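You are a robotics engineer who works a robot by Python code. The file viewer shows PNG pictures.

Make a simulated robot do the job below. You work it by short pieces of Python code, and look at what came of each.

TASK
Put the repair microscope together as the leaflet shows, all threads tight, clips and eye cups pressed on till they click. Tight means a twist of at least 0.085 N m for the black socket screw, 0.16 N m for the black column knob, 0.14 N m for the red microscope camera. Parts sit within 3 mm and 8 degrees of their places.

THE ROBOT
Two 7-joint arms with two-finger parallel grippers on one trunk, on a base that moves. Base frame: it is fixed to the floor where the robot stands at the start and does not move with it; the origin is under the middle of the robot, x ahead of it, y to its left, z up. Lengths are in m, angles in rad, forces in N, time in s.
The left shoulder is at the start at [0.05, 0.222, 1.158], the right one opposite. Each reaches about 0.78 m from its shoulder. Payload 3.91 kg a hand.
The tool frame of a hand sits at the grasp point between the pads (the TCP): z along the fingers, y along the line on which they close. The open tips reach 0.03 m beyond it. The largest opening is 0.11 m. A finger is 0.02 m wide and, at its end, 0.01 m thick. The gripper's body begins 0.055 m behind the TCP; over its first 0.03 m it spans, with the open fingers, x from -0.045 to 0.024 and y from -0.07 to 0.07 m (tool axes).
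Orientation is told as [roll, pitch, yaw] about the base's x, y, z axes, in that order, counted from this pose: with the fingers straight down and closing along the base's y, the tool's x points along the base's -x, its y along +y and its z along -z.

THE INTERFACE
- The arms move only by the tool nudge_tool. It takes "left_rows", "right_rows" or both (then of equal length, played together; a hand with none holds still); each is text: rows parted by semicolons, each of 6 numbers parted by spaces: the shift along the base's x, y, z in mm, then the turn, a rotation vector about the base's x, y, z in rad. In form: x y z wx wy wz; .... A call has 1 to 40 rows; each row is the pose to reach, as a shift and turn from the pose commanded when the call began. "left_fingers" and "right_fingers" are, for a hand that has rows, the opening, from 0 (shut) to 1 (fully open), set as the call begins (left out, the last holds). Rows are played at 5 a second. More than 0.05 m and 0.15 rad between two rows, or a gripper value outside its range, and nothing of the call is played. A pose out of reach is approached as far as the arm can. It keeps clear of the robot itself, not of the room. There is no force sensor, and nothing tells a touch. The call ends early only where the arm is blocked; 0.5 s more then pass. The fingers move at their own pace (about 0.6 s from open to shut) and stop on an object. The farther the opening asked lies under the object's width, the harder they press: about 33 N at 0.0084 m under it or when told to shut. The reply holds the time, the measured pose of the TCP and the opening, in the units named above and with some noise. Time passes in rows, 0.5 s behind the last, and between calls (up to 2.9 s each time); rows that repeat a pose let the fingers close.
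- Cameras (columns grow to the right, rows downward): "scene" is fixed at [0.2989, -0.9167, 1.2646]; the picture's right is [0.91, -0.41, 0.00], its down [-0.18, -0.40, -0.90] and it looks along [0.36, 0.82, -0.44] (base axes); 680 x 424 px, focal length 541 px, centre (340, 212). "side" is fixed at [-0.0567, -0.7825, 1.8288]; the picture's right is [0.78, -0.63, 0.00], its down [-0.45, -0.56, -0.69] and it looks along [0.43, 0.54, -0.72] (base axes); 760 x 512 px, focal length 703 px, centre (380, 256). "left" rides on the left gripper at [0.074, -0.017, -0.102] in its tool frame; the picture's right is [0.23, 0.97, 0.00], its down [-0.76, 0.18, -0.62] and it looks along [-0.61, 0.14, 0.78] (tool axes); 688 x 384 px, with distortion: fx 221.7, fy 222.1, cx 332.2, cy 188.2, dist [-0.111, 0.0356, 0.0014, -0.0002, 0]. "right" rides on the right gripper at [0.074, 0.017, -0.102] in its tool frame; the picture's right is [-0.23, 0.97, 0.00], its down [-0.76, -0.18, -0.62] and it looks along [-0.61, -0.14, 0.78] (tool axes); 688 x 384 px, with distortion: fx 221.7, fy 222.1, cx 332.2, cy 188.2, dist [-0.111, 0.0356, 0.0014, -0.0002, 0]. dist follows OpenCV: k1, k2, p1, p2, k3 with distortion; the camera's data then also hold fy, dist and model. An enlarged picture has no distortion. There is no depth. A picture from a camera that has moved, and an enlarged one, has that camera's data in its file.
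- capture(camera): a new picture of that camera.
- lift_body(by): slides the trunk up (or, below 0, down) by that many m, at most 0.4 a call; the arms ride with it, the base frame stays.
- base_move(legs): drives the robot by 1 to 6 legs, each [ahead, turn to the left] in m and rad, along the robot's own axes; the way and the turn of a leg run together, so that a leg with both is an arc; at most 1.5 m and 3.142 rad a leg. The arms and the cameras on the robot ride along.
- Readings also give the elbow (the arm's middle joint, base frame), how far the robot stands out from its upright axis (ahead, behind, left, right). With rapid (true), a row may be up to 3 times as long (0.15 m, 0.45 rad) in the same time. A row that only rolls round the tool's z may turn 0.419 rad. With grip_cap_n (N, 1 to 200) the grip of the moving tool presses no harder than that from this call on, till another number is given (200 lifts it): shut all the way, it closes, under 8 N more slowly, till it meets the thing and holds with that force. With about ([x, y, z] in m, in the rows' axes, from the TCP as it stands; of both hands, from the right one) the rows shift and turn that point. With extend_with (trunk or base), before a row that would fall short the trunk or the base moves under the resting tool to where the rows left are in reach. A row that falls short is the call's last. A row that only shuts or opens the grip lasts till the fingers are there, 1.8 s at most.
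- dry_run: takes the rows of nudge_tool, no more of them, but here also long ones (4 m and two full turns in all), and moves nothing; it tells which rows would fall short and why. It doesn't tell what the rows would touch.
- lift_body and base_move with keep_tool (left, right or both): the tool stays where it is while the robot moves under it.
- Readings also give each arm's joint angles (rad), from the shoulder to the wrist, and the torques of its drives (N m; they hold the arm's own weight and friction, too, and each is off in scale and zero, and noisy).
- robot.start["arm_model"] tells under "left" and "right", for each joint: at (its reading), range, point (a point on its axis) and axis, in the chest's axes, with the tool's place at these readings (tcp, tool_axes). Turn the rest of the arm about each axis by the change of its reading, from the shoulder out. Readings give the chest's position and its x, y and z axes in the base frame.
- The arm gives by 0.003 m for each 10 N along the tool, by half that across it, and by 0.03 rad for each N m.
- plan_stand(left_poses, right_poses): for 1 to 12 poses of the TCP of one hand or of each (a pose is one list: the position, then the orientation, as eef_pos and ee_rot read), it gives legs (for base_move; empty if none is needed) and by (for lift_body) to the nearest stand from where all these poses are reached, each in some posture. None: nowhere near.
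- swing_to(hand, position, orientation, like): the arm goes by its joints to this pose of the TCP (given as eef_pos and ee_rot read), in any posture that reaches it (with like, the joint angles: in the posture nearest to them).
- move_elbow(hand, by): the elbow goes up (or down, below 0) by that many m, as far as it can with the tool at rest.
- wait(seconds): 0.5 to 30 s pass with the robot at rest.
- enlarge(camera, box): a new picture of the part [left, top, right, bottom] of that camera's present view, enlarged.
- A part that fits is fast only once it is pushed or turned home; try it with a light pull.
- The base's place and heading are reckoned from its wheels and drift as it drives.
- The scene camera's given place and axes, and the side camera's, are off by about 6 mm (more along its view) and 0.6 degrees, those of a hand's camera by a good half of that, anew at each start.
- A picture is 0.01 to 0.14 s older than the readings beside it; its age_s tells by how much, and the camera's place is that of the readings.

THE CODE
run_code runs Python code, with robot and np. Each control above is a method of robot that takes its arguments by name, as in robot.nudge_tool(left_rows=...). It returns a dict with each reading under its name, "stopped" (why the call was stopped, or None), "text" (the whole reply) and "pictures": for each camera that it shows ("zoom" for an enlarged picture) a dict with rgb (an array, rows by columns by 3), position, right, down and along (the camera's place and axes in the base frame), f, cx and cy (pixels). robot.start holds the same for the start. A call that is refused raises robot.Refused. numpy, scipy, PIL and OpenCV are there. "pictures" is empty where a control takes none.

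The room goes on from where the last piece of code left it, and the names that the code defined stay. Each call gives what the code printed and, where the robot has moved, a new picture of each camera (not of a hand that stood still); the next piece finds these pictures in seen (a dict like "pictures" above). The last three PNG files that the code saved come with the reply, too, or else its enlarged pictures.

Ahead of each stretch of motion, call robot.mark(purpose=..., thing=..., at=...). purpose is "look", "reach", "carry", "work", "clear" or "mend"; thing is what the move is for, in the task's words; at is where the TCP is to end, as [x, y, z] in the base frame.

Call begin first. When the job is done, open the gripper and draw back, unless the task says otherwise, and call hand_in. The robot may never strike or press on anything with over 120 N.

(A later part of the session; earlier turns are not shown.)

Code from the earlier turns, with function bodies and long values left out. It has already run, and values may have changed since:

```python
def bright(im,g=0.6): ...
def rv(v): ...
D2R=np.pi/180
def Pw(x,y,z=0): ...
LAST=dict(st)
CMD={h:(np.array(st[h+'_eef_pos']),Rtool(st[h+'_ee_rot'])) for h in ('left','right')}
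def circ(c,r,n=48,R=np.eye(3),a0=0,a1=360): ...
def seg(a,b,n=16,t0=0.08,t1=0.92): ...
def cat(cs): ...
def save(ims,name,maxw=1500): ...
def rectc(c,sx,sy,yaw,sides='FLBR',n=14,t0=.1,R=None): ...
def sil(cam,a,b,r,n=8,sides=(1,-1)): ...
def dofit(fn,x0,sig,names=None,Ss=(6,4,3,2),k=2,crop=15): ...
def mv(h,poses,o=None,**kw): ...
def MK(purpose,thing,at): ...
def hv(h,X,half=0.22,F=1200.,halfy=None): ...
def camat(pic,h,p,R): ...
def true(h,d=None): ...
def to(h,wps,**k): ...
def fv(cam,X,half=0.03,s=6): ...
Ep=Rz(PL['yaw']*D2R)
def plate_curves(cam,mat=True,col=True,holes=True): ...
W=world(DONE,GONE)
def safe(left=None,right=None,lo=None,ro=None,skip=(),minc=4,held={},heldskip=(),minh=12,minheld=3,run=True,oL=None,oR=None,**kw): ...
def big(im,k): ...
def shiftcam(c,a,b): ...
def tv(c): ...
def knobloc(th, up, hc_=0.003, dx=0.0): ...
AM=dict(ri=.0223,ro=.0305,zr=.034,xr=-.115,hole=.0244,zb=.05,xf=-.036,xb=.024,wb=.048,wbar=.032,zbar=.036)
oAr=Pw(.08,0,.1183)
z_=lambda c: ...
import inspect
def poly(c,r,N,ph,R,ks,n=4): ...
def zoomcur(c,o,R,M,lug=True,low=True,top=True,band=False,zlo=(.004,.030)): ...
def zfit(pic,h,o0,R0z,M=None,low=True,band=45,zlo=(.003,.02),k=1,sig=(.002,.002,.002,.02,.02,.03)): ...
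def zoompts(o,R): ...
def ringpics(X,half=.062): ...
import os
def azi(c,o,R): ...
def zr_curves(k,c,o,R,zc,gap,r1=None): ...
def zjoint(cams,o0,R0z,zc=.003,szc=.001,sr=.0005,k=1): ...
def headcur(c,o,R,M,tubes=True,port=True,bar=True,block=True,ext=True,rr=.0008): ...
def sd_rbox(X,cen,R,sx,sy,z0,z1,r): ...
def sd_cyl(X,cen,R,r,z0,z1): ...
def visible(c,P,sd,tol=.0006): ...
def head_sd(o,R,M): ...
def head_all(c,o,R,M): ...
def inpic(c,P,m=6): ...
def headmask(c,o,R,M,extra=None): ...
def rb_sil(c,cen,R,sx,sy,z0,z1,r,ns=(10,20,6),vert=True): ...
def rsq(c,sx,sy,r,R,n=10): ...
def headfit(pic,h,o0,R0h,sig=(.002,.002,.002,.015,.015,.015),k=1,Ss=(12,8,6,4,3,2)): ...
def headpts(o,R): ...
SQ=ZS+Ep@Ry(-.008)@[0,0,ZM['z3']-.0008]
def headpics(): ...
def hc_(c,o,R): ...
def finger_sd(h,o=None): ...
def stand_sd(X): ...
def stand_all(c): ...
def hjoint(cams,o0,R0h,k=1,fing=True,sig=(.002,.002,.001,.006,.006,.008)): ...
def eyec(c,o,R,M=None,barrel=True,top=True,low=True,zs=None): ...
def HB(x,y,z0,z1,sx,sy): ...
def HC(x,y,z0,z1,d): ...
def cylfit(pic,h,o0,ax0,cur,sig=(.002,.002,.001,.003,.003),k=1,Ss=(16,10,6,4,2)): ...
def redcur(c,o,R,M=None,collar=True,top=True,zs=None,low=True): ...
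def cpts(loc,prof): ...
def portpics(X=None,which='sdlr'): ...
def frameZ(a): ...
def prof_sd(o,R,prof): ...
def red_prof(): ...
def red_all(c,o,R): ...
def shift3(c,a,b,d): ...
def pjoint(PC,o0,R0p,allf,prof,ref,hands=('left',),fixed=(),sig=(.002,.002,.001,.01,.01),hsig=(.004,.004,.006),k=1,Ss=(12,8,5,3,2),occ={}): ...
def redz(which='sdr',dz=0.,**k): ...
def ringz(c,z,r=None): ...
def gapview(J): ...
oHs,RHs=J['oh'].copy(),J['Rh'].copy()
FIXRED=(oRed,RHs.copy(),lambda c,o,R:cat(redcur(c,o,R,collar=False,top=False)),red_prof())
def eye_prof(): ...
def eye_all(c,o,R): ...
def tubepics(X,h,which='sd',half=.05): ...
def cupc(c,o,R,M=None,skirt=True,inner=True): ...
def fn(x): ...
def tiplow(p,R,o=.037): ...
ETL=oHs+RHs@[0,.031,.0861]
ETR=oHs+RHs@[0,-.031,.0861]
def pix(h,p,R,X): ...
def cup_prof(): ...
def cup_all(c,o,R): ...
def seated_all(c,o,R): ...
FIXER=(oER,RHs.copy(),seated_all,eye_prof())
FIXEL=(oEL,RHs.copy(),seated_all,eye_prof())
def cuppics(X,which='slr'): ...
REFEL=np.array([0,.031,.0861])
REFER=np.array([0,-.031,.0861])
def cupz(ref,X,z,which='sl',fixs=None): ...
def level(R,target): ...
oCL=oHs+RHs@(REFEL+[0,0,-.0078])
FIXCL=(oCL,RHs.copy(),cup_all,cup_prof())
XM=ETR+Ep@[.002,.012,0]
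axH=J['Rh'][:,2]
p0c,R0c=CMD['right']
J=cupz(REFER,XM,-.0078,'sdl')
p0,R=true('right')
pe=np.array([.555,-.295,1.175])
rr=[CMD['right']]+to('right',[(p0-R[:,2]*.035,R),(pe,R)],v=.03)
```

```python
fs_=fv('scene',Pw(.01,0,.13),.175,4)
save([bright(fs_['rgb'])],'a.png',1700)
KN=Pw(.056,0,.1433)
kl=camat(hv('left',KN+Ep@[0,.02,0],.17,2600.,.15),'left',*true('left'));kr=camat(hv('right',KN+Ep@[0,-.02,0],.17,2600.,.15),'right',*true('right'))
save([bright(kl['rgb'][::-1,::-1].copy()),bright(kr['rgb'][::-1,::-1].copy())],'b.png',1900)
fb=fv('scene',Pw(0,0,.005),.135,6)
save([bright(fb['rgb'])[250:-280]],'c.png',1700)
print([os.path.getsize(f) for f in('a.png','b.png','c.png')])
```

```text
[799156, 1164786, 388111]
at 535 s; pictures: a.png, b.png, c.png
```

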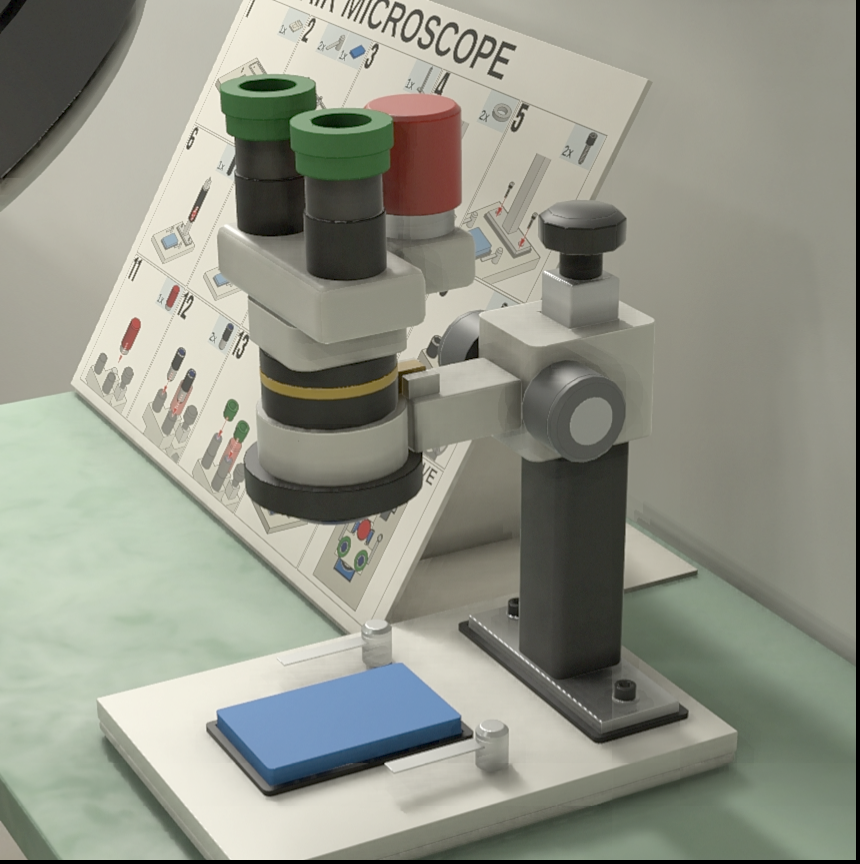

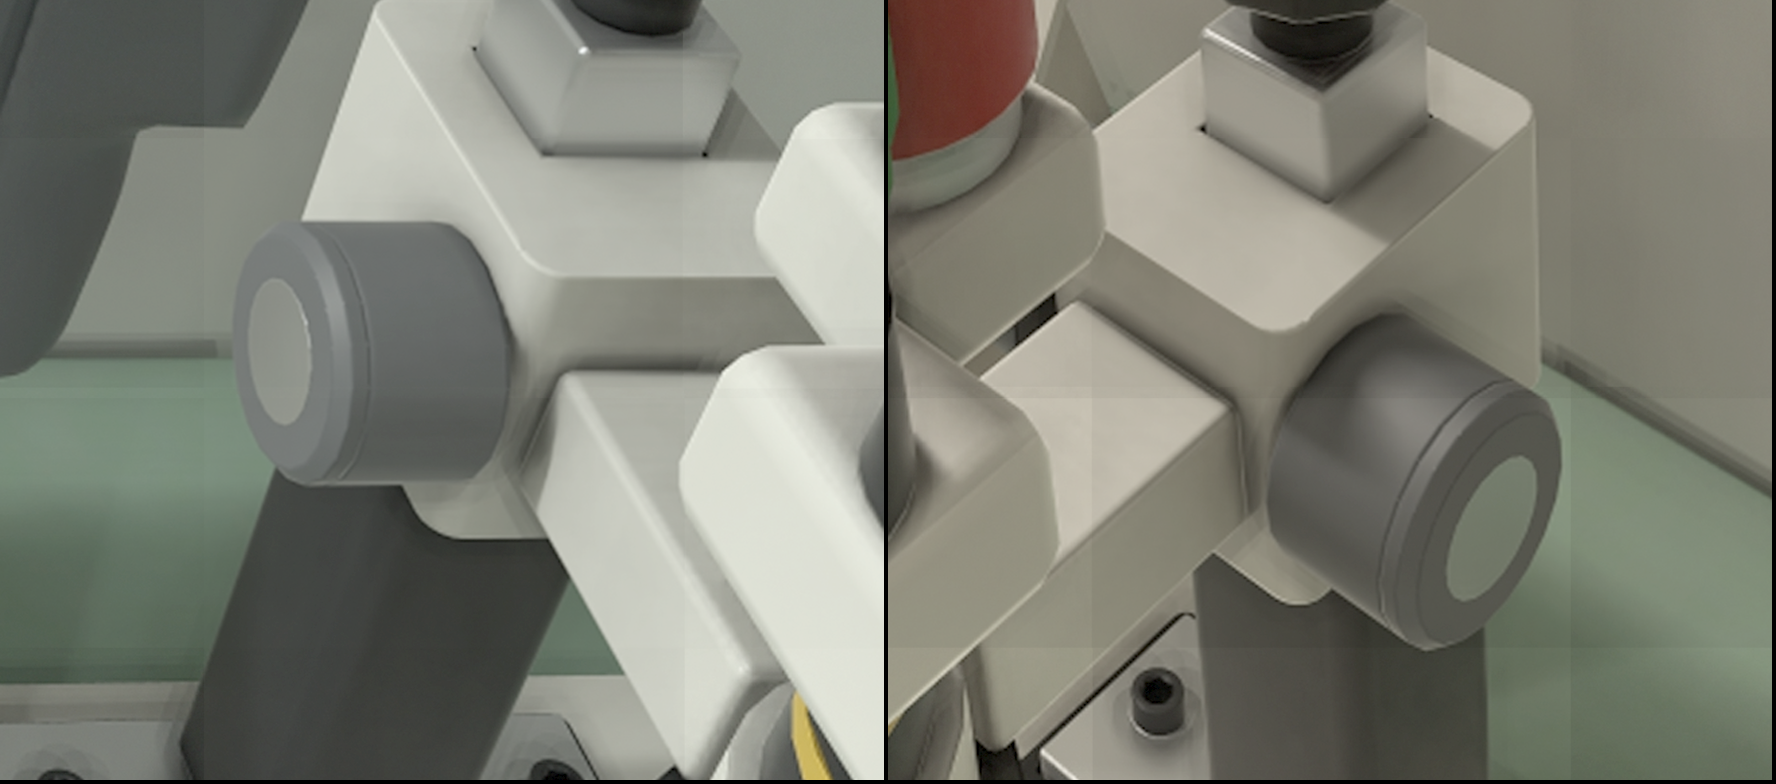

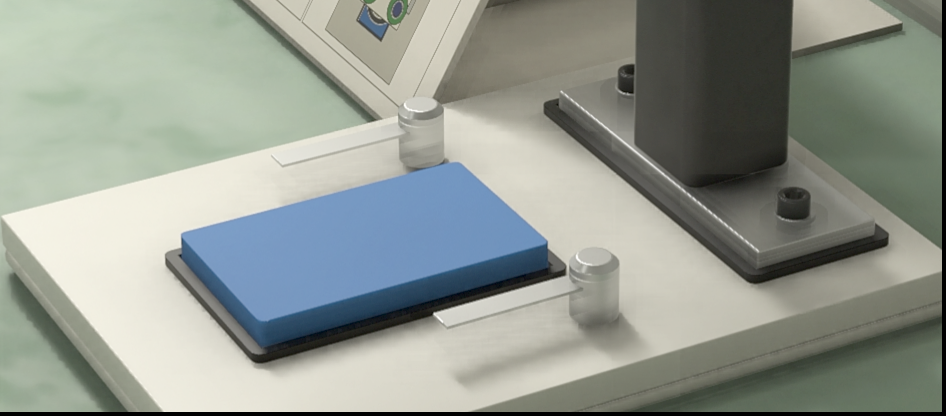

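```python
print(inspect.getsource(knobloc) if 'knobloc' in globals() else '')
# focus knobs against the block
def knobfit(c,s_):
    def fn(x):
        cc_=shift3(c,*x[4:7]);Ra=rv(Ep@[0,x[7],x[8]])@Ep;P=lambda a,b,z:oAr+Ra@[a,b,z];Rk=Ra@np.array([[1,0,0],[0,0,s_],[0,-s_,0.]]) 
        o=P(-.024+x[0],s_*(.024+x[1]),.025+x[2]);d=Rk.T@(cc_['position']-o);a=np.arctan2(d[1],d[0])/D2R
        cs=[circ(o+Rk[:,2]*.0243,x[9],20,Rk),circ(o,x[3],14,Rk,a0=a-60,a1=a+60),sil(cc_,o+Rk[:,2]*.003,o+Rk[:,2]*.016,x[3],8),rectc(P((AM['xf']+AM['xb'])/2,0,AM['zb']-.0002),AM['xb']-AM['xf'],AM['wb'],0,'L' if s_>0 else 'R',14,.15,Ra),seg(P(AM['xf'],-s_*.002,AM['zb']-.0002),P(AM['xf'],s_*.018,AM['zb']-.0002),10),rectc(P(0,0,AM['zb']),.0236,.0236,0,'FL' if s_>0 else 'FR',8,.15,Ra)]
        return [(cc_,cat(cs))]
    return dofit(fn,[0,0,0,.018,0,0,0,-.008,0,.009],[.0005,.002,.0005,.0005,.0015,.0015,.0015,.006,.01,.001],'dx gap dz r a b c pitch yaw rc',Ss=(24,16,10,6,4,3),k=1)[1]
ims=knobfit(kl,1)+knobfit(kr,-1);save(ims,'a.png',1700)
# cups and head
FIXS=[FIXRED,FIXER,FIXEL,FIXCL]
PC={'s':fv('scene',ETR+Ep@[.004,.02,-.012],.06),'l':camat(hv('left',ETL+Ep@[0,-.02,-.02],.3,1400.,.26),'left',*true('left'))}
J=pjoint(PC,oHs+RHs@(REFER+[0,0,-.0078]),RHs.copy(),cup_all,cup_prof(),REFER,hands=('right',),fixed=FIXS,Ss=(12,8,5,3,2),hsig=(.01,.01,.01))
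FIXCR=(oHs+RHs@(REFER+[0,0,-.0078]),RHs.copy(),cup_all,cup_prof())
J2=pjoint(PC,oCL,RHs.copy(),cup_all,cup_prof(),REFEL,hands=('right',),fixed=[FIXRED,FIXER,FIXEL,FIXCR],Ss=(12,8,5,3,2),hsig=(.01,.01,.01))
cs=fv('scene',SQ+Ep@[.005,0,.0],.07)
oh_,Rh_,xx,i3=hjoint([cs],oHs,RHs,fing=False,sig=(.0015,.0005,.001,.006,.01,.006))
x,i4=dofit(lambda x:[(shiftcam(fb,*x),cat(plate_curves(fb)))],[0,0],[.002,.002],'a b',Ss=(8,5,3,2),k=1)
save([big(J['ims'][0],1.5),big(i3[0],1.3)],'b.png',1700)
```

```text
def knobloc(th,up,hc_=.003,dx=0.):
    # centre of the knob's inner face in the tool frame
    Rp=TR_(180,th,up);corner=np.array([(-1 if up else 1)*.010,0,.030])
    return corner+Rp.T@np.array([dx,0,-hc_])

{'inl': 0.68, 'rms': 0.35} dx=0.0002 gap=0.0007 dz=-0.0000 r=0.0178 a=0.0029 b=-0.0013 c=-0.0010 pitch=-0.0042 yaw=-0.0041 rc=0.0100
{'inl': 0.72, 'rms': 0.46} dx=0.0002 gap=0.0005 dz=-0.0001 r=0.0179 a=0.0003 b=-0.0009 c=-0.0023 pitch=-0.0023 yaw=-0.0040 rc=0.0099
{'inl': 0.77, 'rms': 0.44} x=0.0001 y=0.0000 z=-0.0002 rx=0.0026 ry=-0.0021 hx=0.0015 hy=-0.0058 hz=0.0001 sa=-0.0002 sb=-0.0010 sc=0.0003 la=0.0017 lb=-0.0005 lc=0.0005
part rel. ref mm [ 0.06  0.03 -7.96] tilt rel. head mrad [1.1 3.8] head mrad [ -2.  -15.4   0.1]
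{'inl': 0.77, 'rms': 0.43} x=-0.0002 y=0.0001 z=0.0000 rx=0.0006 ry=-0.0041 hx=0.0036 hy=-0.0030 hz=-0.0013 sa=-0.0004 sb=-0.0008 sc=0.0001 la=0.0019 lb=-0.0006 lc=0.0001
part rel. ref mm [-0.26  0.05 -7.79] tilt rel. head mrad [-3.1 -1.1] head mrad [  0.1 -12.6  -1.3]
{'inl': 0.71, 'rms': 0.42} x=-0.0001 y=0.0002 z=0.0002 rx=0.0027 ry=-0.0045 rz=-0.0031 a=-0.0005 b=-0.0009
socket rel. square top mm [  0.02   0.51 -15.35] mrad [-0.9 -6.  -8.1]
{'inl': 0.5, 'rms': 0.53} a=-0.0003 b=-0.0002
at 535 s; pictures: a.png, b.png
```

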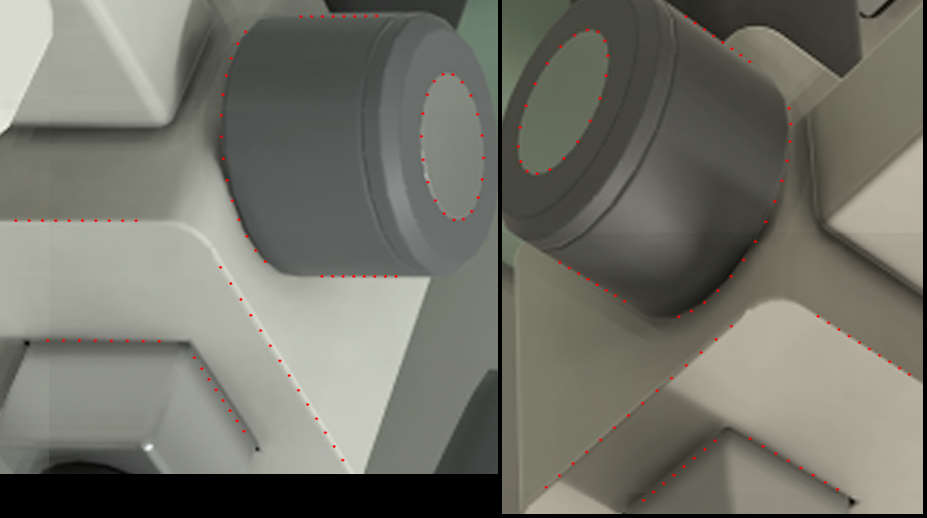

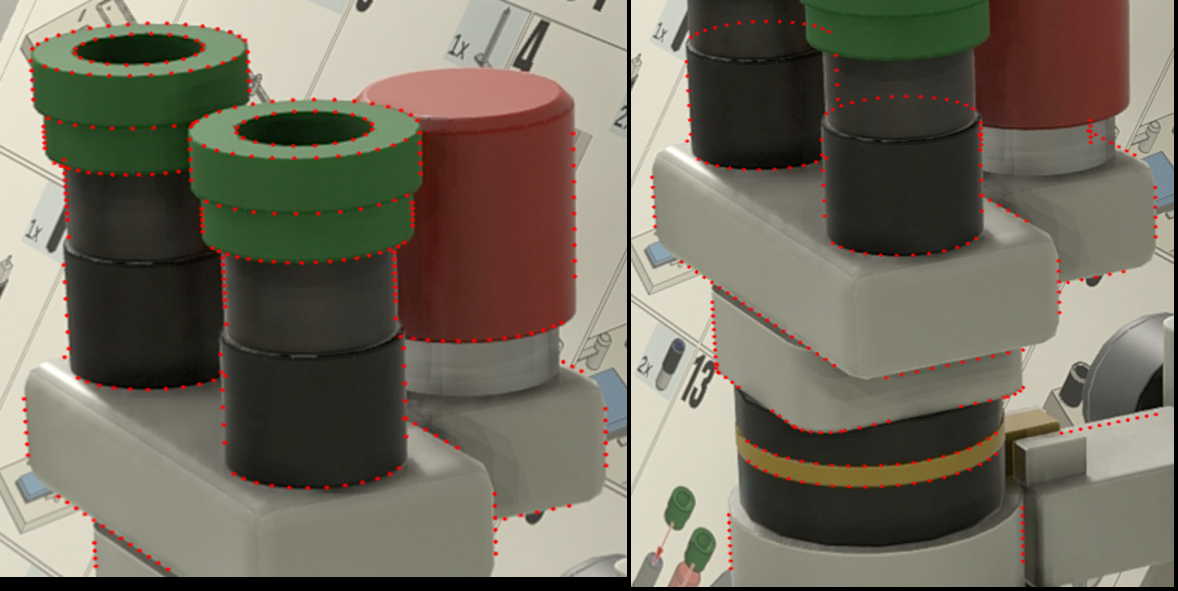

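Request:
hand_in()

```text
Handed in.
```

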